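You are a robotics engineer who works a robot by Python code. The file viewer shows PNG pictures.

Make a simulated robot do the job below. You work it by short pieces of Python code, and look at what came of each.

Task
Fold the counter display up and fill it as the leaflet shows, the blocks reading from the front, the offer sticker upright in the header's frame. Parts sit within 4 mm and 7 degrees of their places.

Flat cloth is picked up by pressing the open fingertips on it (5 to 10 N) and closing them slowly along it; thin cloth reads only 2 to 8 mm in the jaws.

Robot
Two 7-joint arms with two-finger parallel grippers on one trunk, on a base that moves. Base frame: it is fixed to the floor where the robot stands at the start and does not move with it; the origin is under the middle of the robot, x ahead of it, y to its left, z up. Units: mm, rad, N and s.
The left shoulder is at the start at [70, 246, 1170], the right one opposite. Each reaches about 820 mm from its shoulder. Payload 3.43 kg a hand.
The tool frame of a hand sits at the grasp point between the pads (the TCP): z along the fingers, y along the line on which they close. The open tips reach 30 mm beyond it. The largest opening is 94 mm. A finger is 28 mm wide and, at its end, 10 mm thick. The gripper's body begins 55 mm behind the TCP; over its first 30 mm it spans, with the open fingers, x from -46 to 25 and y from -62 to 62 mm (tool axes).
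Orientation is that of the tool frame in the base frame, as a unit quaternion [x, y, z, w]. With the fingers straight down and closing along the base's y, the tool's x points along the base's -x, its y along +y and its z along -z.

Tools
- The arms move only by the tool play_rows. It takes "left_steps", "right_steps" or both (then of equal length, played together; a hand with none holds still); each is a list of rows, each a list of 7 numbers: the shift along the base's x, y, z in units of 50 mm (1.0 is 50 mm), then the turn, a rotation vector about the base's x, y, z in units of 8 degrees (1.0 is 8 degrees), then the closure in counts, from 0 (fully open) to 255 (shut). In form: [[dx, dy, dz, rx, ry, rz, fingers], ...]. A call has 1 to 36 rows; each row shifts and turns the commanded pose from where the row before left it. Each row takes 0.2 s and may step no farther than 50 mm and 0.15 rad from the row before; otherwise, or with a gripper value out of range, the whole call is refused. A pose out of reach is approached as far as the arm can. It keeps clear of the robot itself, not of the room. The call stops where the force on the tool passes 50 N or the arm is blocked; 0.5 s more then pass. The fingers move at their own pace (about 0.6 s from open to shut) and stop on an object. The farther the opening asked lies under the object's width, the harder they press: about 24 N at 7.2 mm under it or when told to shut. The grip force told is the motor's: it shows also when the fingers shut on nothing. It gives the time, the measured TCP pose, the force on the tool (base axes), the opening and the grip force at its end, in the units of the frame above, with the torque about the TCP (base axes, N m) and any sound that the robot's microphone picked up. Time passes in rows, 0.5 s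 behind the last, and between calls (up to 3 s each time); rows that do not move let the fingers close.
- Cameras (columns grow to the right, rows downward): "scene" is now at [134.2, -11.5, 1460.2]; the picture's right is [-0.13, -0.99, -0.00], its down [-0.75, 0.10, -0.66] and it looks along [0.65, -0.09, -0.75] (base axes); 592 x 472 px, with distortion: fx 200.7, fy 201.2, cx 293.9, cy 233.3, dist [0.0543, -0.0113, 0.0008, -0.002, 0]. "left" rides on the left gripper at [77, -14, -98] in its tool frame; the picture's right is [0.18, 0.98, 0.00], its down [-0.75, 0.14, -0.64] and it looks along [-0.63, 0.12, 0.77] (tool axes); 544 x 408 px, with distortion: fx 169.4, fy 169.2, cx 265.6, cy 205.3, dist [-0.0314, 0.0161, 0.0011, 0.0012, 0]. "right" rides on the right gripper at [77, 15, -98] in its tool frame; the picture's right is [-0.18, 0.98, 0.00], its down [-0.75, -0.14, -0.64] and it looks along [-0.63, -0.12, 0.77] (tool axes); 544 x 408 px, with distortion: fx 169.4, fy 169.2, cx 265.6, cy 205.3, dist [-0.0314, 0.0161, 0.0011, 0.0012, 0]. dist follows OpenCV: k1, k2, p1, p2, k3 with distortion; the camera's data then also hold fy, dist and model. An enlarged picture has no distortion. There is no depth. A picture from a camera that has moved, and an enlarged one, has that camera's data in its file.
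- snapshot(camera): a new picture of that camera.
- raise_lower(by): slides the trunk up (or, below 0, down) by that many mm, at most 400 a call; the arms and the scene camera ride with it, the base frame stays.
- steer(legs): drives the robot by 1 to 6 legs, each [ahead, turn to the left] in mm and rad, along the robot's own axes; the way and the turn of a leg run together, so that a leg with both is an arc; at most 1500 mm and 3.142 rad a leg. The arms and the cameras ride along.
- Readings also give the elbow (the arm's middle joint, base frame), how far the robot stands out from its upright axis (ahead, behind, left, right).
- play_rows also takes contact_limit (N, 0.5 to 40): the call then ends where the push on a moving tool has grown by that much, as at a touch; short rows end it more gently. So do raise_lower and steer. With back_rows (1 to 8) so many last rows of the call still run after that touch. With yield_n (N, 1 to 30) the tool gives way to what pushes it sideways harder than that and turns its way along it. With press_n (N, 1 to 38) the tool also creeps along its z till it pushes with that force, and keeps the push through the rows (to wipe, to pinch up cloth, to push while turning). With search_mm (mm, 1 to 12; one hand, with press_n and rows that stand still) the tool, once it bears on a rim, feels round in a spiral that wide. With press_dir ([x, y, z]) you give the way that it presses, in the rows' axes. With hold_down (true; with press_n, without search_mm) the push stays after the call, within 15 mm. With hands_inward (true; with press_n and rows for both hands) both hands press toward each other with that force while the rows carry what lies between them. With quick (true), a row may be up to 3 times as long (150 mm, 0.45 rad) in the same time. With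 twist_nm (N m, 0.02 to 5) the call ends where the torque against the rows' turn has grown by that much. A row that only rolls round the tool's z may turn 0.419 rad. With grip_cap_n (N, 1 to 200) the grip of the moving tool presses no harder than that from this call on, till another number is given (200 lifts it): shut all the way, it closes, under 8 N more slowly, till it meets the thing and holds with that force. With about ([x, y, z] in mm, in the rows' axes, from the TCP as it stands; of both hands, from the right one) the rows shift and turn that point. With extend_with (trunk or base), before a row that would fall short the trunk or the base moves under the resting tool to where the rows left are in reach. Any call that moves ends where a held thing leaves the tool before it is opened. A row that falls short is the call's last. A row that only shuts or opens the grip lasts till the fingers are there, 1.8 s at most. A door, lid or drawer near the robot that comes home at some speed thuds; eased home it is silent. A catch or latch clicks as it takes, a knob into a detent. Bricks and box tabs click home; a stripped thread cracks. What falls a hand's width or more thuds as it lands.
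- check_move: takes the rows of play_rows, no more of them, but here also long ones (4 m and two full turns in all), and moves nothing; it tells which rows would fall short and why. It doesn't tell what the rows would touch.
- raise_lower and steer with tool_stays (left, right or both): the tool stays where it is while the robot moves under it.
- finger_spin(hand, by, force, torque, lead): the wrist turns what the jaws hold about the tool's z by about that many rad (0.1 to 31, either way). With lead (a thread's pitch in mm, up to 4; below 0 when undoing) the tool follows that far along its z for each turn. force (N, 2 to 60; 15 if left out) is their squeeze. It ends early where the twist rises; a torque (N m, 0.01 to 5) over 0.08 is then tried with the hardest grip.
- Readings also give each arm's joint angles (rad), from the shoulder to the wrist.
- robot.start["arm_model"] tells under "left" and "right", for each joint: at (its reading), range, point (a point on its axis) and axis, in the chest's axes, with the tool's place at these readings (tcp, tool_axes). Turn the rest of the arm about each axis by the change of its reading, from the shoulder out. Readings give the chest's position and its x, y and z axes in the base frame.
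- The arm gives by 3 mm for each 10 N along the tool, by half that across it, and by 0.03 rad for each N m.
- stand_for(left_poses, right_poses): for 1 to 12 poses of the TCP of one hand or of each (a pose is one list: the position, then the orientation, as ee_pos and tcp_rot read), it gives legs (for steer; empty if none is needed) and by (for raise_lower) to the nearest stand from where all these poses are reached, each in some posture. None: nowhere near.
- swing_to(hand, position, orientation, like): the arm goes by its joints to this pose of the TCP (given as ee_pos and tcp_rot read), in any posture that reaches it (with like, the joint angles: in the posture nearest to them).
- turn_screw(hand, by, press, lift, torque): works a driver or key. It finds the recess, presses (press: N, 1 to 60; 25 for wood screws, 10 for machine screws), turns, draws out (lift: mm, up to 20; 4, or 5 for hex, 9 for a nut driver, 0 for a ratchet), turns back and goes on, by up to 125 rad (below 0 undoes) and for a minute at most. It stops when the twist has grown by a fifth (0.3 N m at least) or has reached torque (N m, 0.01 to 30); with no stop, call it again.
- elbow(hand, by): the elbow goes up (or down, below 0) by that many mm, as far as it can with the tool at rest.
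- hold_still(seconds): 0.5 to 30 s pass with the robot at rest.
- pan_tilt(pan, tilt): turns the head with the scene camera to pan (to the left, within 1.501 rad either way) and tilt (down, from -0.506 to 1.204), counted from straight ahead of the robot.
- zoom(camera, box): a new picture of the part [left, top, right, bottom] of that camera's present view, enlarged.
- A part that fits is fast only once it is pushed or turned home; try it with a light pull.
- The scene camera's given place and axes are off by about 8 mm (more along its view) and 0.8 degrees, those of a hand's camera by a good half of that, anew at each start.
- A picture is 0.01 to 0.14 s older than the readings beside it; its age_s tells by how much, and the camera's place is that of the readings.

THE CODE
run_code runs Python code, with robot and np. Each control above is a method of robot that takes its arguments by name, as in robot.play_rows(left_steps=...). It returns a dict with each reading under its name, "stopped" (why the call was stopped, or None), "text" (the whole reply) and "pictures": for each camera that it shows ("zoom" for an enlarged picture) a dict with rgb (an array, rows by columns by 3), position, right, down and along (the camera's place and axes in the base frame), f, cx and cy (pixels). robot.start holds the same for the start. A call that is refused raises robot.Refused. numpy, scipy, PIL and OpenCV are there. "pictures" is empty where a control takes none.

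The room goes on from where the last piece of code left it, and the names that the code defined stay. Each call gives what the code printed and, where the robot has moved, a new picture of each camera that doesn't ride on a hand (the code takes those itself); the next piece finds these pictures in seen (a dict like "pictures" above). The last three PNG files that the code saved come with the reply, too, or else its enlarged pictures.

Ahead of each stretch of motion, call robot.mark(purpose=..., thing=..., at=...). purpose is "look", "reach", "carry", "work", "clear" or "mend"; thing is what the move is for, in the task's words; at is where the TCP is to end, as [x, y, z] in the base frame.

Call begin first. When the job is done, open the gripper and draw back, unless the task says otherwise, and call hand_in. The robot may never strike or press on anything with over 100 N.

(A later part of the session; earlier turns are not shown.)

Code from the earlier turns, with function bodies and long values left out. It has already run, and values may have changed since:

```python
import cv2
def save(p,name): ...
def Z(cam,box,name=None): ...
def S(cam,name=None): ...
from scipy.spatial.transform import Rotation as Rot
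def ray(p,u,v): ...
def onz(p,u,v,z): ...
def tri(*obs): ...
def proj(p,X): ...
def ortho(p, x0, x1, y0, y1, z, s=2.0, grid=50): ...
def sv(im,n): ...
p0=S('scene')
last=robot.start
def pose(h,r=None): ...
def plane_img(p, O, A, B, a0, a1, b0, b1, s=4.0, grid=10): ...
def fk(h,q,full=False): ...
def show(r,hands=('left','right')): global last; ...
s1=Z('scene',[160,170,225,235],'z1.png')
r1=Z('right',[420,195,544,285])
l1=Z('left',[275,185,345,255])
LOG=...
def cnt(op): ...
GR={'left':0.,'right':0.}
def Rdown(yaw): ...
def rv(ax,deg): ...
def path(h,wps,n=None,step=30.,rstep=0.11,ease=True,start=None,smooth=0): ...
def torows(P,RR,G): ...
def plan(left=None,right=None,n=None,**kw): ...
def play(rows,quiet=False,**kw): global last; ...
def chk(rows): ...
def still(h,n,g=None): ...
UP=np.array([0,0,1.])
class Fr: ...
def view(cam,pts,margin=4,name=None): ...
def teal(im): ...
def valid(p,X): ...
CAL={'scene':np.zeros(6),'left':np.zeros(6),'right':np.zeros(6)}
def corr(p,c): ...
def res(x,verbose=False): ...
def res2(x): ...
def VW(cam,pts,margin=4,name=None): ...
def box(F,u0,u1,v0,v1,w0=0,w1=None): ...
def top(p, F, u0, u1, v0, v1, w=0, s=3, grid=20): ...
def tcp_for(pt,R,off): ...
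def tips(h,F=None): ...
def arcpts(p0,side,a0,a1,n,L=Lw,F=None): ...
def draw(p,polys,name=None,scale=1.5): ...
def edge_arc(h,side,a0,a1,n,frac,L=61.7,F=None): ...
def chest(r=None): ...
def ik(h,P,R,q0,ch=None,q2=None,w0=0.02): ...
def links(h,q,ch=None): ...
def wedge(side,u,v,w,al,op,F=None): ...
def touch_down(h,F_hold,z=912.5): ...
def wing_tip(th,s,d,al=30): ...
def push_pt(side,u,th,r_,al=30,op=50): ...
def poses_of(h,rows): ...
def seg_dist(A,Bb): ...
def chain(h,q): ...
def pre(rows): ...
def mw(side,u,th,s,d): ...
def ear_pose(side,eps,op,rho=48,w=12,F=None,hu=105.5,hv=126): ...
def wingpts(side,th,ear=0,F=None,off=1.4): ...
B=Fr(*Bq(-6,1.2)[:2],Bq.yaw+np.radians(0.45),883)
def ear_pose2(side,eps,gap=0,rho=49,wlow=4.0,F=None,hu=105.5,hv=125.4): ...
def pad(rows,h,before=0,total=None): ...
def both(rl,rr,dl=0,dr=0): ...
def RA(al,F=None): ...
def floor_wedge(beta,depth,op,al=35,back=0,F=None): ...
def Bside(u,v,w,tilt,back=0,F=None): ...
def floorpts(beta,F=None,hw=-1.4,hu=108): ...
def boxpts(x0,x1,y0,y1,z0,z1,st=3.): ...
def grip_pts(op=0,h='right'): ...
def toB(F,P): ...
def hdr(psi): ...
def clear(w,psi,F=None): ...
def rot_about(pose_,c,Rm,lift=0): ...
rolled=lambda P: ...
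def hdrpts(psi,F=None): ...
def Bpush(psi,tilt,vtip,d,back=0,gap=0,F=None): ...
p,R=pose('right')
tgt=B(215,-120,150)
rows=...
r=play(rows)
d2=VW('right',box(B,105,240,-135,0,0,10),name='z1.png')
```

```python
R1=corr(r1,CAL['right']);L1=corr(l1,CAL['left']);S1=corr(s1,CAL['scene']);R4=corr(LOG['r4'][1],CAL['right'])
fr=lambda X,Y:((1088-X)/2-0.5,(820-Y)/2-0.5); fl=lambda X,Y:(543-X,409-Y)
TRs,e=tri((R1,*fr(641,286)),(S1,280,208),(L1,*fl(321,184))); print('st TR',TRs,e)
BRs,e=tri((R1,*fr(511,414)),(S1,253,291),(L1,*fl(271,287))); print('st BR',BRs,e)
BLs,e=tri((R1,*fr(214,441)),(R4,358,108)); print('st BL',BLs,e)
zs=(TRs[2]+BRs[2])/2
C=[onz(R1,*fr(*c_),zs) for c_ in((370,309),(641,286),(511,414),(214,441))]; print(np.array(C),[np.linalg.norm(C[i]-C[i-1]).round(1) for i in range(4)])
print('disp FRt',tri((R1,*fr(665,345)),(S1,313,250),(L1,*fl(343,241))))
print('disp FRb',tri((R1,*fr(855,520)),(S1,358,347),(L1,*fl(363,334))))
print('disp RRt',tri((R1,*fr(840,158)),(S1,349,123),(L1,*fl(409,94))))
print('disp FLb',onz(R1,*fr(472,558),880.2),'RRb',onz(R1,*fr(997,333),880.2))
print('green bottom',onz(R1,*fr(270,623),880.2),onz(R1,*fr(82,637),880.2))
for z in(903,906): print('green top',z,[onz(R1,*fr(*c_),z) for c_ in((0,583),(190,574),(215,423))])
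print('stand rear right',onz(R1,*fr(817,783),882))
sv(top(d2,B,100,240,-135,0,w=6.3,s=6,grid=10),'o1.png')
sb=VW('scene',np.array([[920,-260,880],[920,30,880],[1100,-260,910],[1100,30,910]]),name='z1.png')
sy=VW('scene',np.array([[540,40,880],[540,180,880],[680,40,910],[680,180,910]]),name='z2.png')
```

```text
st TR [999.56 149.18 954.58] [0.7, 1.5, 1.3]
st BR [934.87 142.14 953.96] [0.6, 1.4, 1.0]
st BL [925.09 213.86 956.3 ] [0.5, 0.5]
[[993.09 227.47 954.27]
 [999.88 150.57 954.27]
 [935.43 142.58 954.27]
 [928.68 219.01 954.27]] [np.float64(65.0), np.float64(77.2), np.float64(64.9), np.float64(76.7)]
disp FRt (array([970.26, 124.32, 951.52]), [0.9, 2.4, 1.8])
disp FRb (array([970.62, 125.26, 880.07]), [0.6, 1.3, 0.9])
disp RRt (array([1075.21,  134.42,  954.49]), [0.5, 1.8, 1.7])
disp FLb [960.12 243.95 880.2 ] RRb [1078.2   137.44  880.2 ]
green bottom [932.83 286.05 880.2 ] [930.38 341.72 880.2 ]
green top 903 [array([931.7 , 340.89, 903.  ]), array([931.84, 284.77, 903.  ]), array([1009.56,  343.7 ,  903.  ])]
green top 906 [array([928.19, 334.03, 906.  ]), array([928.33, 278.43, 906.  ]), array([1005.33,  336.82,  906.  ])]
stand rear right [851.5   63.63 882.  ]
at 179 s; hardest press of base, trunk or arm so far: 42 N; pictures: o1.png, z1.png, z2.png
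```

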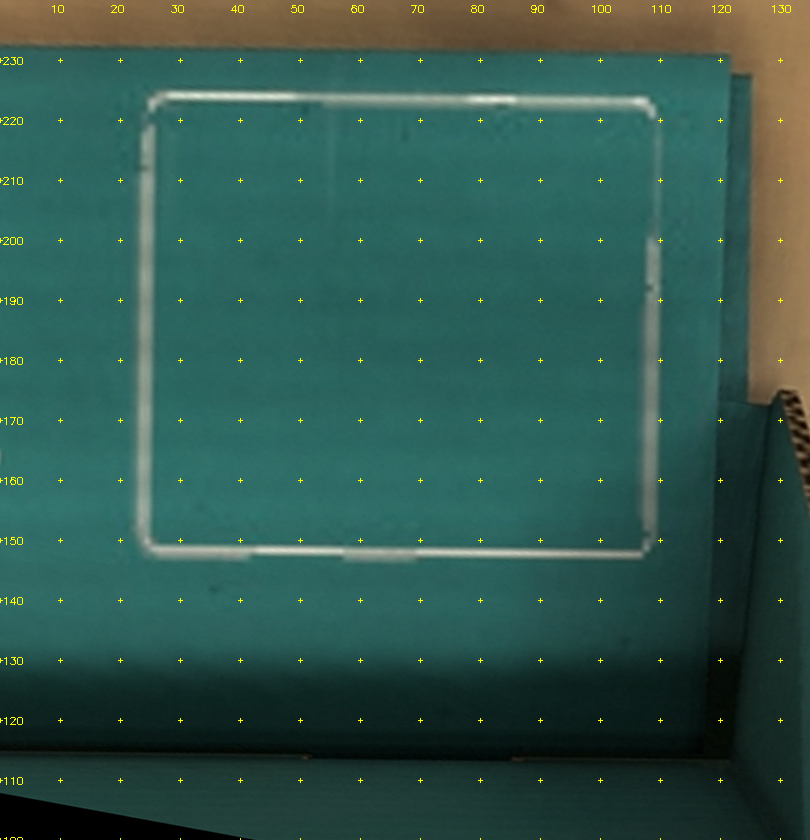

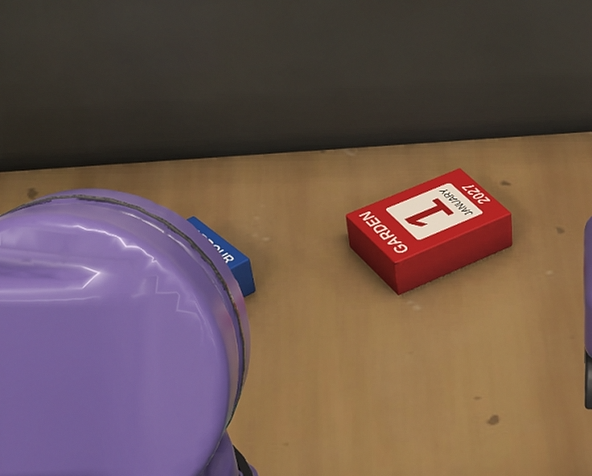

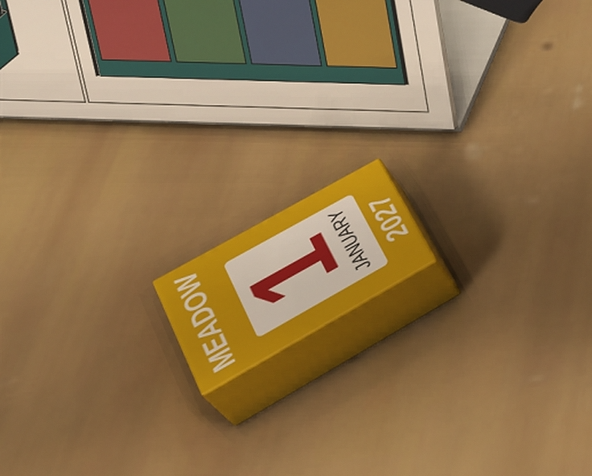

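```python
cl=corr(S('left','l.png'),CAL['left']); cr=corr(S('right','r.png'),CAL['right'])
lf=corr(Z('scene',[135,232,195,262],'z1.png'),CAL['scene'])
```

```text
at 179 s; hardest press of base, trunk or arm so far: 42 N; pictures: l.png, r.png, z1.png
```

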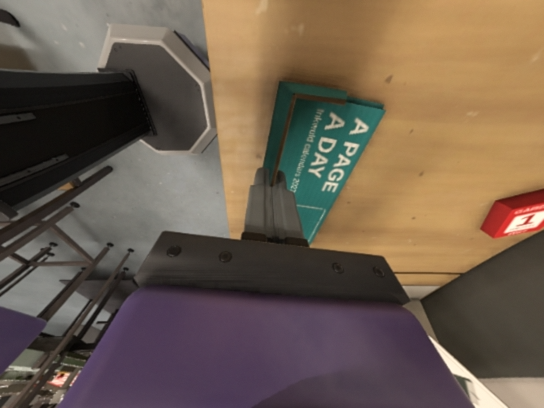

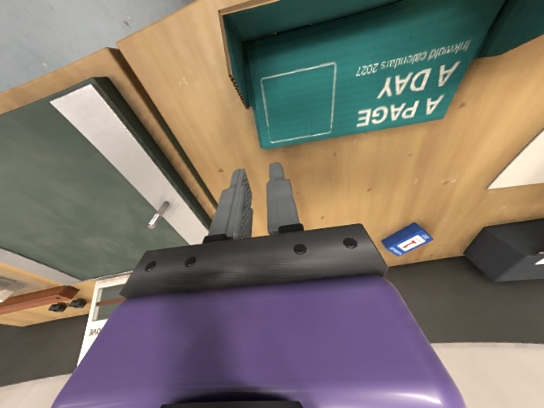

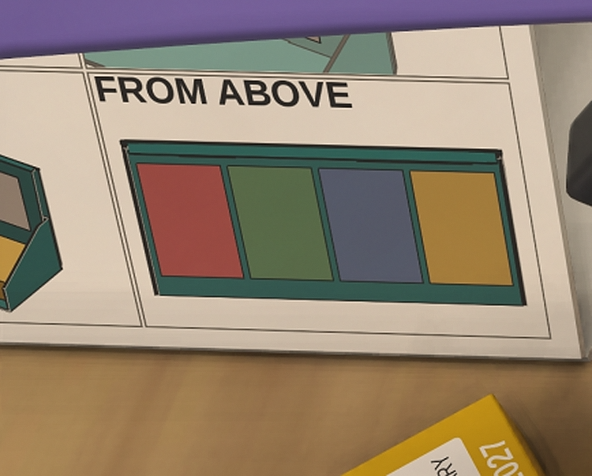

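```python
lf2=corr(Z('scene',[144,238,191,260]),CAL['scene'])
src=np.array([(121,140),(502,149),(527,305),(156,295)],np.float32)
rays=[ray(lf,*s_)[1] for s_ in src]; src2=np.array([proj(lf2,lf['position']+600*d_)[0] for d_ in rays],np.float32)
Wd,Dp,sc_=253.6,109.4,4.5
dst=np.array([(0,0),(Wd,0),(Wd,Dp),(0,Dp)],np.float32)*sc_+30
Hm=cv2.getPerspectiveTransform(src2,dst)
im=cv2.warpPerspective(np.ascontiguousarray(lf2['rgb']),Hm,(int(Wd*sc_+60),int(Dp*sc_+60)),flags=cv2.INTER_CUBIC)
im=np.clip(im.astype(float)*1.6,0,255).astype(np.uint8)
for x in range(0,260,10):
    cv2.putText(im,str(x),(int(30+x*sc_)-8,12),0,0.33,(0,0,255),1); cv2.line(im,(int(30+x*sc_),15),(int(30+x*sc_),24),(0,0,255),1)
for y in range(0,115,10):
    cv2.putText(im,str(y),(0,int(30+y*sc_)+4),0,0.33,(0,0,255),1); cv2.line(im,(20,int(30+y*sc_)),(26,int(30+y*sc_)),(0,0,255),1)
sv(im,'o1.png')
RB=Fr(138.1,-260.5,0.129,0)
for uv in((150,135),(135,78),(213,128),(207,67),(200,153),(172,27)): print(uv,RB.inv(onz(cl,*uv,230)),RB.inv(onz(cl,*uv,130)))
for uv in((45,321),(10,215),(60,176)):
    o,d=ray(cl,*uv); print(uv,[RB.inv(o+d*t).round(0) for t in(300,400,500,600)])
```

```text
(150, 135) [ -93.11 -126.9   230.  ] [-155.26 -158.4   130.  ]
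(135, 78) [-62.03  97.45 230.  ] [-120.58   91.91  130.  ]
(213, 128) [220.68 -91.44 230.  ] [ 194.83 -118.84  130.  ]
(207, 67) [235.15 139.01 230.  ] [210.97 138.27 130.  ]
(200, 153) [ 131.62 -217.58  230.  ] [  95.47 -259.57  130.  ]
(172, 27) [134.16 244.36 230.  ] [ 98.3  255.81 130.  ]
(45, 321) [array([ 231.,  -57., 1032.]), array([ 160., -124., 1011.]), array([  89., -191.,  991.]), array([  18., -259.,  970.])]
(10, 215) [array([201.,  26., 966.]), array([120., -14., 923.]), array([ 39., -54., 880.]), array([-42., -94., 837.])]
(60, 176) [array([220.,  45., 923.]), array([145.,  11., 865.]), array([ 70., -22., 808.]), array([ -4., -56., 751.])]
at 179 s; hardest press of base, trunk or arm so far: 42 N; pictures: o1.png
```

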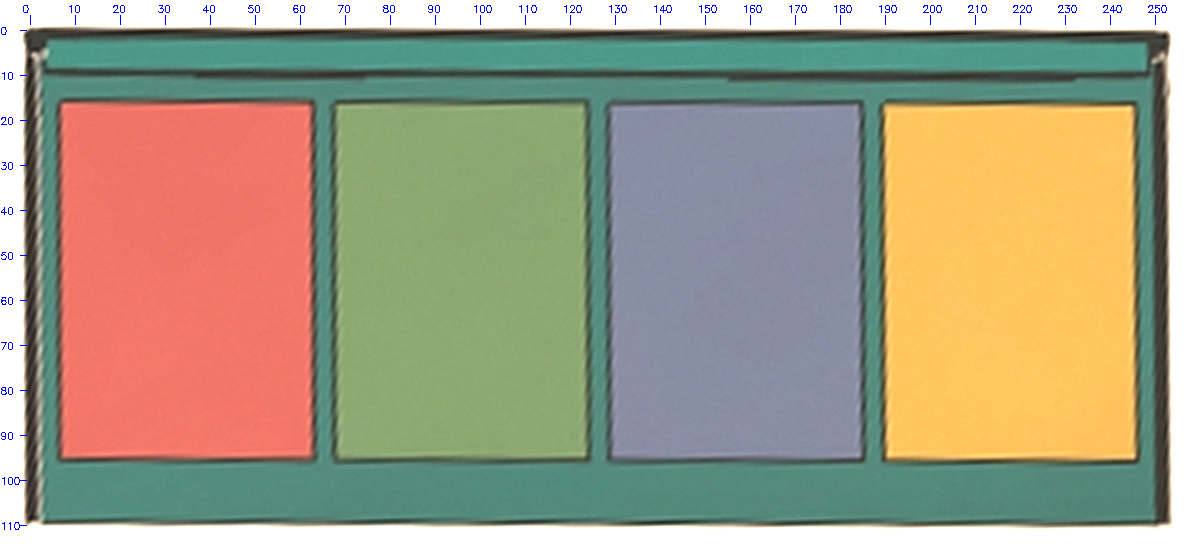

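```python
sa=corr(Z('scene',[150,150,215,262],'z1.png'),CAL['scene'])
print('leaflet top right',tri((corr(p0,CAL['scene']),242,145),(corr(LOG['r2'][1],CAL['right']),0,0))[0] if False else '')
TOP=np.array([[846,70,1131],[859,495,1131]],float)
LEAF=np.array([TOP[0]+(TOP[1]-TOP[0])*a_+(np.array([dx_,0,-248])*b_) for a_ in np.linspace(0,1,44) for b_ in np.linspace(0,1,16) for dx_ in(-174,12)])
from scipy.spatial import cKDTree
LT=cKDTree(LEAF)
def mkch(x,y,th,z=1260): return (np.array([x,y,z],float),Rot.from_euler('z',th).as_matrix())
def leafclear(h,q,ch,op=60):
    c,C=ch; p,Rm,pts,_=fk(h,q,True); L=(C@pts.T).T+c; P=C@p+c; Rm=C@Rm
    fa=LT.query(np.linspace(L[3],L[5],25))[0]-np.linspace(58,45,25)
    F_,B_=grip_pts(op,h); g=LT.query(P+np.vstack([F_[::5],B_])@Rm.T)[0]
    return int(fa.min()),int(g.min())
T6=np.radians(6)
SKp=np.array([964.3,184.9,954.3]); D0=Fr(790,-120,T6,883)
keys={'sticker':('left',SKp-16.5*np.array([np.cos(T6),np.sin(T6),0])+[0,0,27],Rdown(T6-np.pi),[2.1,0.4,0.6,1.3,-0.3,-1.4,-1.7]),
 'green':('left',np.array([971,315,922.]),Rdown(0.04-np.pi/2),[2.1,0.4,0.6,1.3,-0.3,-1.4,-0.2]),
 'frame':('left',D0(56,-66,36),Rdown(T6-np.pi),[2.1,0.2,0.9,1.9,-0.7,-1.2,-1.5]),
 'blueL':('left',np.array([985,-35,922.]),Rdown(-0.7-np.pi/2),[2.1,0.2,0.6,1.3,-0.3,-1.4,-0.2]),
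 'redR':('right',np.array([1020,-185,922.]),Rdown(0.5),[2.1,0.3,0.6,1.3,-0.3,-1.4,1.2]),
 'putG':('left',D0(-70,30,42),Rdown(T6-np.pi/2),[2.1,0.2,0.9,2.1,-0.7,-1.2,0]),
 'putR':('right',D0(-70,91,42),Rdown(T6+np.pi/2),[2.1,0.2,0.9,2.1,-0.7,-1.2,0])}
for st in((370,-110,0.1),(400,-60,0.1),(420,-20,0.1),(380,-60,0.25)):
    ch=mkch(*st); print('stand',st)
    for k,(h,P,R,q0) in keys.items():
        q,e=ik(h,P,R,q0,ch); print('  ',k,q,round(e,1),leafclear(h,q,ch),links(h,q,ch)[3].round(0))
```

```text
leaflet top right 
stand (370, -110, 0.1)
   sticker [ 1.91  0.43  0.67  1.25 -0.62 -1.21 -2.32] 0.0 (35, 40) [ 666.  273. 1329.]
   green [ 1.64  0.47  0.68  0.77 -0.49 -1.26 -1.21] 0.0 (-15, 52) [ 669.  284. 1255.]
   frame [ 1.69 -0.28  0.89  1.1  -0.76 -1.19 -1.62] 0.0 (101, 192) [ 696.   67. 1274.]
   blueL [ 1.55 -0.18  0.76  0.58 -0.48 -1.35 -1.38] 0.0 (5, 112) [ 701.   98. 1233.]
   redR [ 1.64  0.1   0.71  0.8  -0.5  -1.25  0.41] 0.0 (260, 247) [ 754. -329. 1259.]
   putG [ 1.99 -0.05  0.81  1.9  -1.09 -0.86  0.33] 0.0 (126, 78) [ 689.  133. 1358.]
   putR [ 1.98 -0.1   0.83  1.86 -1.05 -0.87  0.32] 0.0 (102, 57) [ 728. -271. 1355.]
stand (400, -60, 0.1)
   sticker [ 1.98  0.41  0.67  1.43 -0.69 -1.14 -2.16] 0.0 (41, 40) [ 694.  315. 1347.]
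   green [ 1.78  0.53  0.64  1.12 -0.65 -1.12 -1.02] 0.0 (-2, 52) [ 688.  349. 1290.]
   frame [ 1.66 -0.4   0.92  1.03 -0.76 -1.23 -1.52] 0.0 (85, 192) [ 715.   84. 1265.]
   blueL [ 1.6  -0.22  0.77  0.73 -0.53 -1.29 -1.24] 0.0 (2, 112) [ 730.  137. 1248.]
   redR [ 1.77  0.3   0.68  1.14 -0.65 -1.11  0.45] 0.0 (262, 247) [ 781. -337. 1292.]
   putG [ 2.   -0.22  0.86  1.86 -1.03 -0.84  0.43] 0.0 (121, 78) [ 712.  133. 1359.]
   putR [ 2.    0.03  0.81  2.08 -1.26 -0.85  0.48] 0.0 (102, 57) [ 764. -258. 1362.]
stand (420, -20, 0.1)
   sticker [ 2.01  0.35  0.68  1.52 -0.72 -1.1  -2.05] 0.0 (45, 40) [ 717.  341. 1357.]
   green [ 1.84  0.53  0.62  1.3  -0.73 -1.06 -0.89] 0.0 (4, 52) [ 707.  387. 1306.]
   frame [ 1.35 -0.4   1.3   0.92 -1.16 -1.56 -1.32] 0.1 (45, 192) [ 725.  118. 1198.]
   blueL [ 1.61 -0.29  0.78  0.74 -0.54 -1.29 -1.16] 0.0 (2, 112) [ 746.  156. 1249.]
   redR [ 1.83  0.43  0.65  1.31 -0.74 -1.06  0.45] 0.0 (262, 247) [ 791. -334. 1307.]
   putG [ 2.01 -0.35  0.9   1.78 -0.96 -0.85  0.47] 0.0 (117, 78) [ 722.  136. 1356.]
   putR [ 1.96  0.18  0.8   2.23 -1.42 -0.93  0.6 ] 0.0 (102, 57) [ 790. -262. 1351.]
stand (380, -60, 0.25)
   sticker [ 1.83  0.12  0.76  1.06 -0.54 -1.27 -2.28] 0.0 (31, 40) [ 660.  281. 1313.]
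   green [ 1.56  0.16  0.71  0.59 -0.43 -1.33 -1.15] 0.0 (-23, 52) [ 660.  294. 1236.]
   frame [ 1.17 -0.4   1.57  0.88 -1.44 -1.7  -1.47] 24.4 (69, 172) [ 649.  118. 1160.]
   blueL [ 1.29 -0.4   1.56  0.36 -1.3  -1.57 -1.27] 28.9 (-11, 86) [ 659.  121. 1190.]
   redR [ 1.83  0.5   0.61  1.25 -0.7  -1.07  0.47] 0.0 (262, 247) [ 791. -338. 1304.]
   putG [ 1.93 -0.32  0.92  1.66 -0.94 -0.95  0.25] 0.0 (125, 78) [ 664.  149. 1337.]
   putR [ 2.01  0.21  0.74  2.16 -1.34 -0.86  0.56] 0.0 (102, 57) [ 780. -253. 1362.]
at 179 s; hardest press of base, trunk or arm so far: 42 N; pictures: z1.png
```

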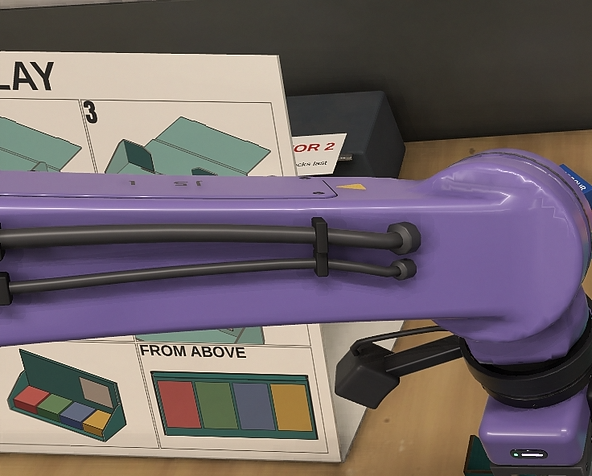

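```python
def best(h,P,R,q0,ch,q2s=(-0.1,0.0,0.1,0.2,0.3,0.45)):
    out=[]
    for q2 in q2s:
        q,e=ik(h,P,R,q0,ch,q2=q2)
        if e<1 and abs(q[1]-q2)<0.03: out.append((leafclear(h,q,ch)[0],q2,q))
    return max(out,key=lambda t:t[0]) if out else None
for y in(-200,-150,-100):
  for th in(0.0,0.12):
    for x in(400,460,500):
        ch=mkch(x,y,th); s=''
        for k in('sticker','green','frame'):
            h,P,R,q0=keys[k]; b_=best(h,P,R,q0,ch)
            s+='  %s %s'%(k,'--' if b_ is None else '%d q2=%.2f q1=%.2f q4=%.2f'%(b_[0],b_[1],b_[2][0],b_[2][3]))
        print(x,y,th,s)
```

```text
400 -200 0.0   sticker 50 q2=0.30 q1=2.21 q4=1.46  green 8 q2=0.30 q1=1.77 q4=0.90  frame 146 q2=-0.10 q1=2.04 q4=1.64
460 -200 0.0   sticker 55 q2=0.45 q1=2.38 q4=1.74  green 33 q2=0.20 q1=1.90 q4=1.28  frame 147 q2=-0.10 q1=2.10 q4=1.86
500 -200 0.0   sticker 57 q2=0.45 q1=2.47 q4=1.90  green 46 q2=0.10 q1=1.91 q4=1.46  frame 148 q2=-0.10 q1=2.13 q4=1.99
400 -200 0.12   sticker 46 q2=0.20 q1=2.11 q4=1.31  green -8 q2=0.20 q1=1.65 q4=0.65  frame 124 q2=-0.10 q1=1.89 q4=1.50
460 -200 0.12   sticker 54 q2=0.20 q1=2.27 q4=1.62  green 23 q2=0.10 q1=1.84 q4=1.13  frame 124 q2=-0.10 q1=1.98 q4=1.74
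500 -200 0.12   sticker 56 q2=0.30 q1=2.37 q4=1.79  green 37 q2=0.10 q1=1.94 q4=1.35  frame 124 q2=-0.10 q1=2.01 q4=1.88
400 -150 0.0   sticker 51 q2=0.20 q1=2.23 q4=1.52  green 16 q2=0.20 q1=1.86 q4=1.08  frame 116 q2=-0.10 q1=1.90 q4=1.51
460 -150 0.0   sticker 57 q2=0.20 q1=2.36 q4=1.80  green 37 q2=0.10 q1=1.96 q4=1.41  frame 116 q2=-0.10 q1=1.97 q4=1.73
500 -150 0.0   sticker 59 q2=0.20 q1=2.44 q4=1.96  green 48 q2=0.00 q1=1.97 q4=1.59  frame 117 q2=-0.10 q1=1.99 q4=1.86
400 -150 0.12   sticker 48 q2=0.00 q1=2.14 q4=1.37  green 3 q2=0.10 q1=1.76 q4=0.87  frame 84 q2=-0.10 q1=1.69 q4=1.36
460 -150 0.12   sticker 55 q2=0.10 q1=2.29 q4=1.67  green 28 q2=0.10 q1=1.95 q4=1.27  frame 82 q2=-0.10 q1=1.79 q4=1.61
500 -150 0.12   sticker 58 q2=0.10 q1=2.37 q4=1.85  green 40 q2=-0.10 q1=1.94 q4=1.47  frame 83 q2=-0.10 q1=1.82 q4=1.75
400 -100 0.0   sticker 52 q2=0.00 q1=2.23 q4=1.55  green 20 q2=0.10 q1=1.91 q4=1.20  frame 74 q2=-0.10 q1=1.69 q4=1.35
460 -100 0.0   sticker 57 q2=0.10 q1=2.36 q4=1.83  green 39 q2=0.00 q1=2.01 q4=1.52  frame 73 q2=-0.10 q1=1.77 q4=1.58
500 -100 0.0   sticker 59 q2=0.10 q1=2.44 q4=2.00  green 48 q2=-0.10 q1=2.02 q4=1.69  frame 74 q2=-0.10 q1=1.79 q4=1.70
400 -100 0.12   sticker 48 q2=-0.10 q1=2.15 q4=1.40  green 9 q2=0.00 q1=1.83 q4=1.01  frame 37 q2=-0.10 q1=1.20 q4=1.19
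460 -100 0.12   sticker 55 q2=-0.10 q1=2.30 q4=1.70  green 30 q2=-0.10 q1=1.96 q4=1.38  frame 21 q2=-0.10 q1=1.46 q4=1.45
500 -100 0.12   sticker 58 q2=0.00 q1=2.38 q4=1.87  green 42 q2=-0.10 q1=2.04 q4=1.57  frame 19 q2=-0.10 q1=1.52 q4=1.59
at 179 s; hardest press of base, trunk or arm so far: 42 N; pictures: none, as the robot has not moved
```

```python
Dn=Fr(*B(114.5,1.5)[:2],B.yaw-np.radians(0.75),883); DL=Fr(770,-125,T6,883)
def transfer(F1,F2,pose_): 
    Rz=Rot.from_euler('z',F2.yaw-F1.yaw); return (F2.O+Rz.apply(pose_[0]-F1.O),Rz*pose_[1])
PA=pose('left'); PT=transfer(Dn,DL,PA); print(PT[0])
wl=[(PA[0]+[0,0,14],None),(PT[0]+[0,0,14],PT[1]),(PT[0]+[0,0,4],PT[1])]
rl=plan(left=wl,step=18,smooth=1)
RBp=Fr(138.1,-260.5,0.129,0)
rr=plan(right=[(RBp(400,-270,1050),None,cnt(30))],step=20)
rows=both(rl,rr); pre(rows)
q,e=ik('left',*PT,last['left_joint angles']); print(leafclear('left',q,chest(),2))
ch=mkch(345,-120,0)
for k,(h,P,R,q0) in {'sticker':keys['sticker'],'frame':('left',DL(56,-67,36),Rdown(T6-np.pi),[2.0,0,0.9,1.5,-0.7,-1.2,-1.5])}.items():
    for q2 in(-0.1,0,0.1,0.2):
        q,e=ik(h,P,R,q0,ch,q2=q2); print(k,q,round(e,1),leafclear(h,q,ch),links(h,q,ch)[3].round(0))
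for nm,P,al in(('up0',DL(38,-126,55),45),('up1',DL(60-55,-126,30),-45)):
    R=rv(DL.V,al)*Rdown(T6); q,e=ik('right',P-R.apply([0,0,30]),R,[2.1,0.3,0.7,1.5,-0.5,-1.3,1.3],ch); print(nm,q,round(e,1),links('right',q,ch)[[3,5]].round(0))
```

```text
[761.99 -70.54 994.3 ]
left qend [ 1.85  0.2   1.06  0.92 -0.58 -1.66 -0.49] q2min 0.20 err 0.0 elbow [ 452.   59. 1231.]
right qend [ 2.85  0.94  0.39  2.19 -0.61 -1.49  1.33] q2min 0.39 err 0.0 elbow [ 346. -711. 1330.]
min arm-arm axis distance 186 rows 15
CHECK: every row is in reach
(129, 60)
sticker [ 2.05 -0.04 -0.21  1.23  0.53 -1.01 -3.  ] 4.2 (45, 42) [ 685.  121. 1369.]
sticker [ 2.07  0.   -0.17  1.24  0.46 -0.99 -2.99] 0.0 (44, 40) [ 684.  132. 1372.]
sticker [ 2.08  0.1  -0.04  1.24  0.24 -0.98 -2.87] 0.0 (44, 40) [ 681.  157. 1373.]
sticker [ 2.07  0.2   0.09  1.24  0.03 -0.99 -2.75] 0.0 (43, 40) [ 678.  182. 1371.]
frame [ 1.69 -0.1   0.94  1.24 -0.88 -1.19 -1.51] 0.0 (104, 197) [ 701.   74. 1276.]
frame [ 1.51 -0.    1.19  1.24 -1.1  -1.41 -1.4 ] 0.0 (79, 197) [ 703.   99. 1232.]
frame [ 1.23  0.06  1.56  1.25 -1.36 -1.72 -1.3 ] 1.7 (57, 196) [ 689.  115. 1163.]
frame [ 1.23  0.08  1.57  1.27 -1.37 -1.72 -1.29] 5.5 (56, 192) [ 689.  120. 1161.]
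up0 [ 1.58  0.06  0.79  0.77  0.17 -2.24  1.19] 0.0 [[ 705. -363. 1241.]
 [ 976. -230. 1094.]]
up1 [ 2.25 -0.4   0.25  2.32  0.    1.04 -0.17] 0.0 [[ 638. -246. 1404.]
 [ 633. -266. 1069.]]
at 179 s; hardest press of base, trunk or arm so far: 42 N; pictures: scene
```

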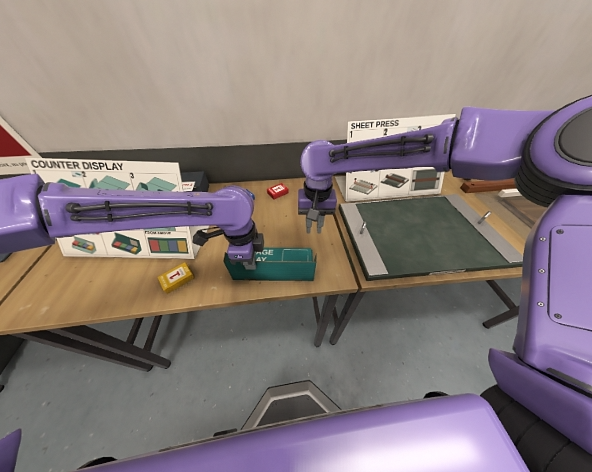

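```python
robot.mark(purpose="carry",thing="counter display",at=PT[0].tolist())
r=play(rows,quiet=True)
p,R=pose('left')
r=play(plan(left=[([PT[0][0],PT[0][1],PT[0][2]-3],None)],step=2.5,ease=False),contact_limit=3)
b2=VW('scene',box(DL,-10,130,-140,140,-3,110),name='z2.png')
```

```text
t 183.3 stopped: stopped in row 3 (left hand): the force on the tool changed by as much as was asked; the commanded pose now lies on the row's line, as far along as the tool got
left [762.9 -71.8 994.4] F [-0.2  1.2  0.8] T [-0.03, 0.01, 0.02] open 2.0 g 23.5 q [1.86, 0.18, 1.02, 0.92, -0.56, -1.64, -0.5]
right [ 570.2 -476.4 1050.1] F [ 0.1  0.  -0.7] T [0.01, -0.01, 0.02] open 29.7 g 0.1 q [2.81, 0.99, 0.45, 2.2, -0.63, -1.55, 1.39]
  >> left joints allow a turn about the tool's z of: [2.793, -4.014]
  >> hardest press of base, trunk or arm so far: 42 N
  >> stops so far: 2, the hardest at 81 N
  >> stopped in row 3 (left hand): the force on the tool changed by as much as was asked; the commanded pose now lies on the row's line, as far along as the tool got
at 183 s; hardest press of base, trunk or arm so far: 42 N; pictures: scene, z2.png
```

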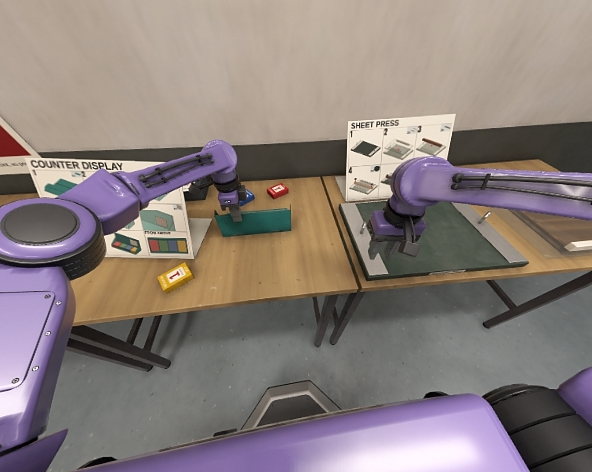

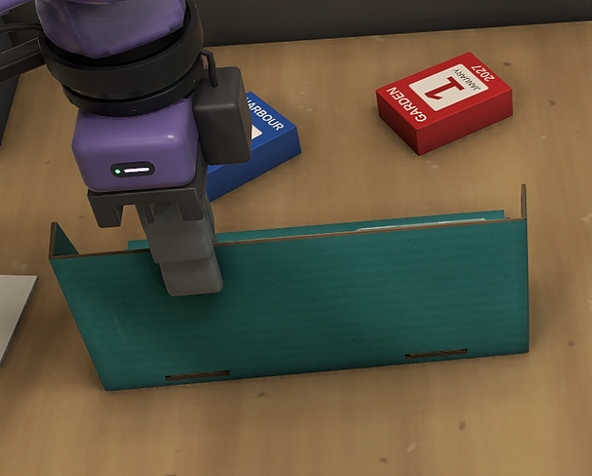

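```python
p,R=pose('left')
robot.mark(purpose="clear",thing="counter display",at=(p+[0,0,50]).tolist())
rows=still('left',2,cnt(28))
GR['left']=cnt(28)
wl=[(p+[0,0,42],None),(p+[-25,5,85],rv(UP,-12)*R,cnt(50)),(RBp(520,230,1140),Rdown(0.129+T6-np.pi),cnt(88))]
rows['left_steps']+=plan(left=wl,step=24,rstep=0.12,smooth=1)['left_steps']; pre(rows)
Qs=[];q=np.array(last['left_joint angles'])
for w in poses_of('left',rows): q,e=ik('left',*w,q); Qs.append(leafclear('left',q,chest()))
print(Qs)
```

```text
left qend [ 2.11  0.82  1.33  1.6  -0.47 -2.13 -1.54] q2min 0.18 err 0.0 elbow [ 343.  208. 1270.]
min arm-arm axis distance 443 rows 19
CHECK: every row is in reach
[(129, 60), (129, 60), (132, 64), (139, 72), (149, 82), (163, 91), (175, 100), (181, 102), (185, 104), (190, 106), (196, 109), (202, 113), (210, 117), (217, 123), (226, 129), (234, 137), (243, 144), (250, 151), (255, 155)]
at 183 s; hardest press of base, trunk or arm so far: 42 N; pictures: scene
```

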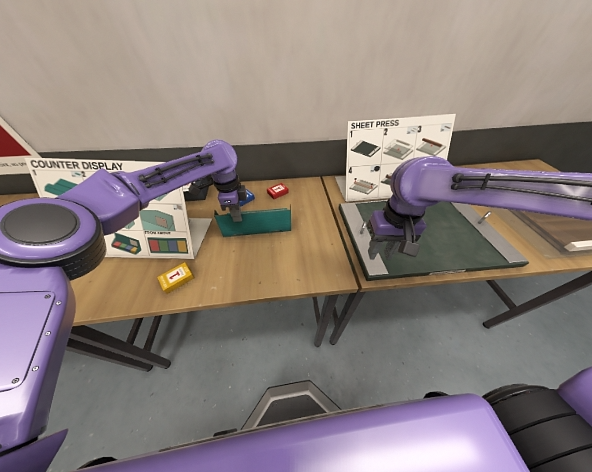

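```python
r=play(rows,quiet=True)
b2=VW('scene',box(DL,-10,130,-140,140,-3,110),name='z2.png')
robot.mark(purpose="reach",thing="offer sticker",at=keys['sticker'][1].tolist())
r=robot.raise_lower(by=r['trunk travel left (down, up)'][1]-2); show(r)
print(r['trunk travel left (down, up)'],r['chest position'],r['robot x, y, heading'])
```

```text
t 190.0 stopped: None
left [ 624.3   36.7 1231.5] F [1.2 0.2 0. ] T [0.0, 0.0, -0.02] open 88.0 g 0.1 q [2.11, 0.83, 1.32, 1.6, -0.47, -2.12, -1.55]
right [ 569.1 -476.7 1143.4] F [-0.4  1.3  0.4] T [0.0, -0.02, 0.02] open 29.7 g 0.1 q [2.81, 0.99, 0.45, 2.2, -0.63, -1.55, 1.39]
  >> hardest press of base, trunk or arm so far: 42 N
  >> stops so far: 2, the hardest at 81 N
[-838.0, 2.0] [138.5, -261.0, 1256.9] [138.2, -260.5, 0.129]
at 190 s; hardest press of base, trunk or arm so far: 42 N; pictures: scene, z2.png
```

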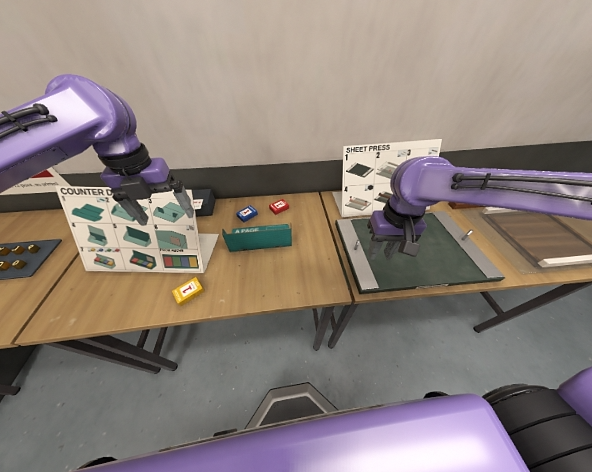

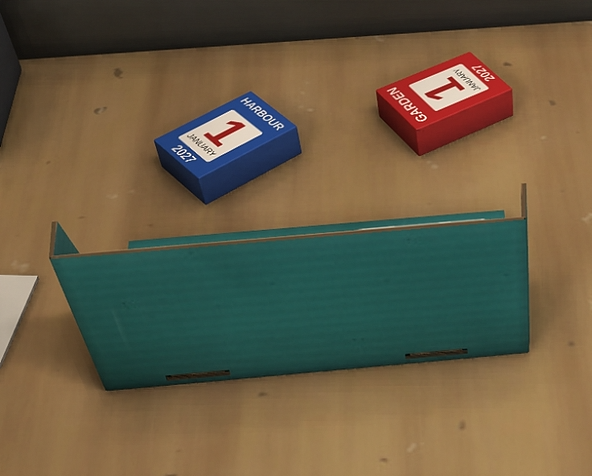

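```python
x0_,y0_,t0_=r['robot x, y, heading']; tx,ty,th=345,-122,0.0
a0=np.arctan2(ty-y0_,tx-x0_)
r=robot.steer(legs=[[0,float(a0-t0_)],[float(np.hypot(tx-x0_,ty-y0_)),0],[0,float(th-a0)]]); show(r); print(r['robot x, y, heading'],r['left_elbow'])
save(S('left'),'l.png'); save(S('right'),'r.png')
```

```text
t 195.2 stopped: None
left [ 862.3   99.5 1233.2] F [-0.2 -0.2  0.1] T [0.03, 0.0, 0.01] open 88.0 g 0.1 q [2.12, 0.83, 1.32, 1.6, -0.47, -2.12, -1.55]
right [ 738.3 -399.6 1144.1] F [ 0.2 -1.1  0.7] T [-0.01, 0.02, 0.02] open 29.7 g 0.0 q [2.81, 0.99, 0.44, 2.2, -0.63, -1.55, 1.39]
  >> hardest press of base, trunk or arm so far: 42 N
  >> stops so far: 2, the hardest at 81 N
[341.8, -125.3, -0.016] [610.1, 312.4, 1363.9]
at 195 s; hardest press of base, trunk or arm so far: 42 N; pictures: scene, l.png, r.png
```

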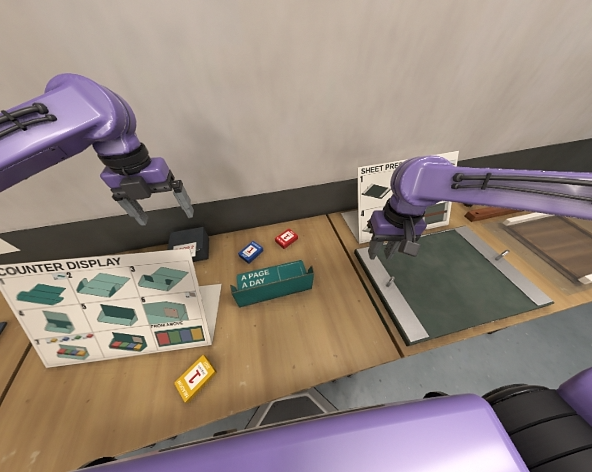

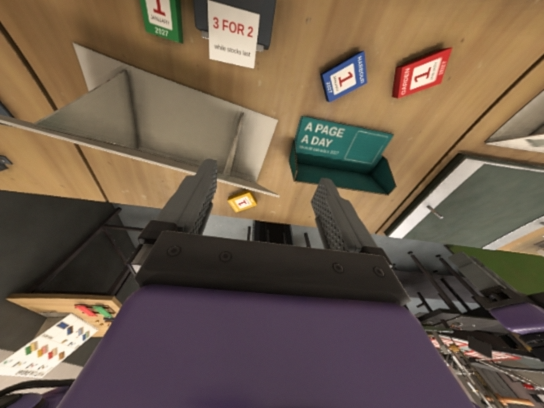

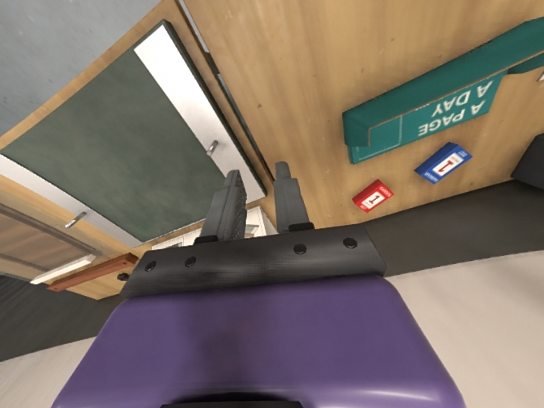

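```python
SK=Fr(964.3,184.9,T6,954.3)
ls=VW('left',box(SK,-45,45,-50,50)); ss=VW('scene',box(SK,-45,45,-50,50))
sv(np.hstack([top(p_,SK,-50,50,-55,55,s=5,grid=10) for p_ in(ls,ss)]),'o1.png')
ld=VW('left',box(DL,-5,130,-135,135,0,10)); sd=VW('scene',box(DL,-5,130,-135,135,0,10)); rd=VW('right',box(DL,-5,130,-135,135,0,10))
sv(np.vstack([top(p_,DL,20,130,-135,135,w=6.3,s=3.6,grid=10) for p_ in(ld,sd,rd)]),'o2.png')
lt=VW('left',np.array([[846,60,1131],[860,500,1131],[850,60,880],[880,480,880]]),name='z3.png')
st_=VW('scene',np.array([[846,60,1131],[860,500,1131],[700,60,900]]))
```

```text
at 195 s; hardest press of base, trunk or arm so far: 42 N; pictures: o1.png, o2.png, z3.png
```

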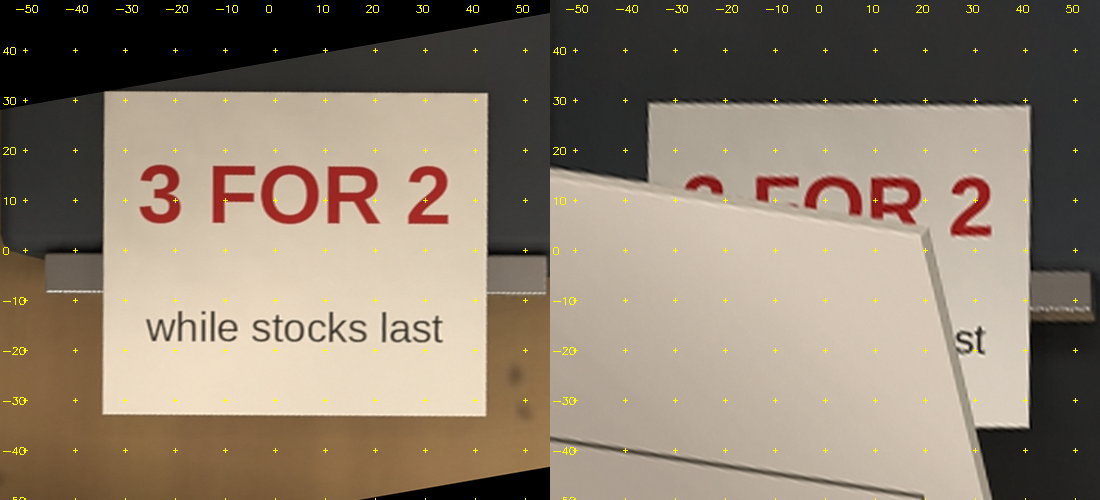

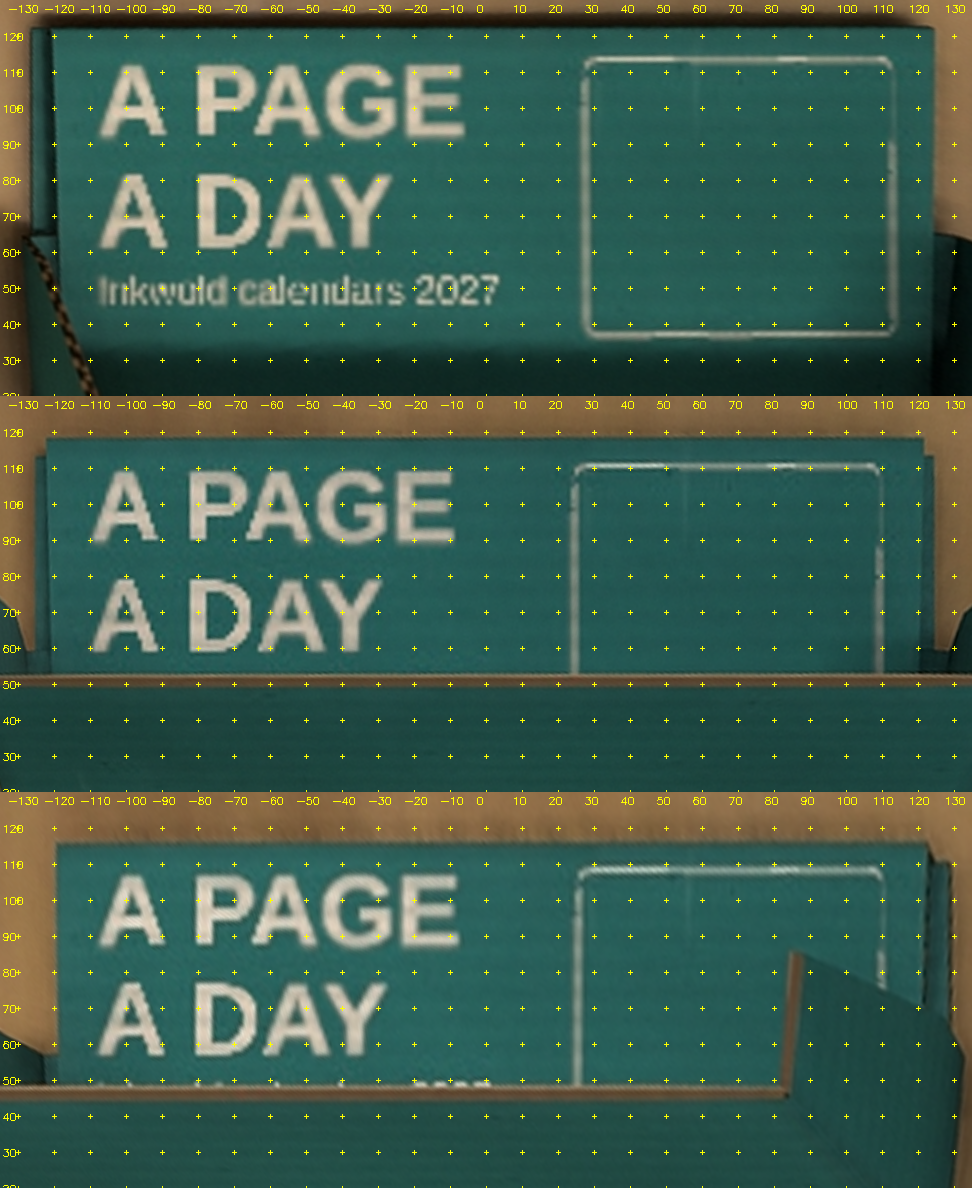

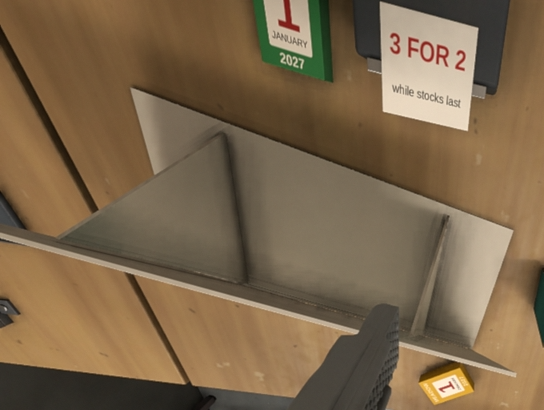

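```python
X,e=tri((lt,516,375),(ss,*proj(ss,SK(4.3,-20.5))[0])); print('leaflet top right',X,e)
X2=onz(lt,0,228,X[2]); print(X2, (X2-X)/np.linalg.norm(X2-X))
print('base plate rear',onz(lt,514,231,882),onz(lt,131,87,882))
SK=Fr(*SK(-1.2,-3.5)[:2],T6,954.3)
LEAN=4
def Rstk(F,lean=LEAN): return rv(F.V,lean)*Rdown(F.yaw-np.pi)
def stk_pose(F,depth,du=-25.5,lean=LEAN):
    R=Rstk(F,lean); return (F(du,0,-depth)-R.apply([0,0,30]),R)
hv=stk_pose(SK,-45)
p,R=pose('left')
rows=plan(left=[(np.array([hv[0][0],hv[0][1]-15,1205]),hv[1]),(hv[0]+[0,0,70],hv[1]),hv],step=24,smooth=1); pre(rows)
q=np.array(last['left_joint angles']);o=[]
for w in poses_of('left',rows)+[stk_pose(SK,4)]: q,e=ik('left',*w,q); o.append(leafclear('left',q,chest(),88))
print(o,q)
```

```text
leaflet top right [ 810.3    64.51 1143.93] [0.9, 0.9]
[ 830.36  365.16 1143.93] [0.07 1.   0.  ]
base plate rear [852.15  60.6  882.  ] [873.76 481.9  882.  ]
left qend [ 1.65  0.78  1.32  1.24 -0.86 -1.77 -2.03] q2min 0.72 err 0.0 elbow [ 644.  301. 1268.]
min arm-arm axis distance 523 rows 14
CHECK: every row is in reach
[(228, 69), (221, 66), (213, 66), (204, 69), (194, 74), (181, 72), (165, 68), (148, 67), (130, 65), (112, 50), (93, 41), (76, 40), (62, 40), (54, 39), (14, 37)] [ 1.57  0.76  1.31  1.21 -0.94 -1.66 -2.09]
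at 195 s; hardest press of base, trunk or arm so far: 42 N; pictures: scene
```

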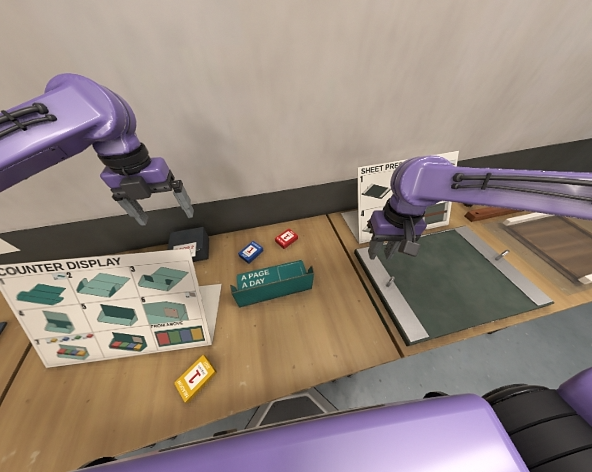

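```python
TOP=np.array([[811,64,1145],[839,484,1145]],float)
LEAF=np.array([TOP[0]+(TOP[1]-TOP[0])*a_+(np.array([dx_,0,-262])*b_) for a_ in np.linspace(0,1,60) for b_ in np.linspace(0,1,24) for dx_ in(-139,)]+[[x_,y_,z_] for y_ in(120,390) for x_,z_ in np.linspace((800,1100),(865,885),20)])
LT=cKDTree(LEAF)
p,R=pose('left'); qn=np.array(last['left_joint angles'])
for q2 in(0.83,0.6,0.45,0.3,0.15):
    q=qn.copy()
    for qq in np.linspace(qn[1],q2,5): q,e=ik('left',p,R,q,q2=qq)
    z0=links('left',q)[3]; q0=q.copy()
    for w in poses_of('left',rows)+[stk_pose(SK,4)]: q,e=ik('left',*w,q)
    print(q2,'elbow now',z0.round(0),q0,'-> end',q,leafclear('left',q,chest(),88))
```

```text
0.83 elbow now [ 609.  312. 1359.] [ 2.09  0.83  1.35  1.61 -0.47 -2.14 -1.53] -> end [ 1.54  0.76  1.35  1.21 -0.96 -1.68 -2.08] (5, 81)
0.6 elbow now [ 572.  267. 1454.] [ 2.57  0.6   0.67  1.61 -0.28 -1.7  -1.95] -> end [ 1.92  0.56  0.63  1.21 -0.55 -1.31 -2.35] (34, 81)
0.45 elbow now [ 559.  232. 1484.] [ 2.68  0.45  0.46  1.61 -0.13 -1.56 -2.13] -> end [ 2.    0.45  0.42  1.21 -0.36 -1.21 -2.47] (41, 81)
0.3 elbow now [ 550.  196. 1504.] [ 2.75  0.3   0.3   1.61  0.03 -1.48 -2.29] -> end [ 2.04  0.34  0.25  1.21 -0.16 -1.14 -2.59] (46, 81)
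0.15 elbow now [ 544.  157. 1515.] [ 2.78  0.15  0.17  1.61  0.2  -1.43 -2.45] -> end [ 2.06  0.23  0.1   1.21  0.05 -1.1  -2.72] (49, 81)
at 195 s; hardest press of base, trunk or arm so far: 42 N; pictures: none, as the robot has not moved
```

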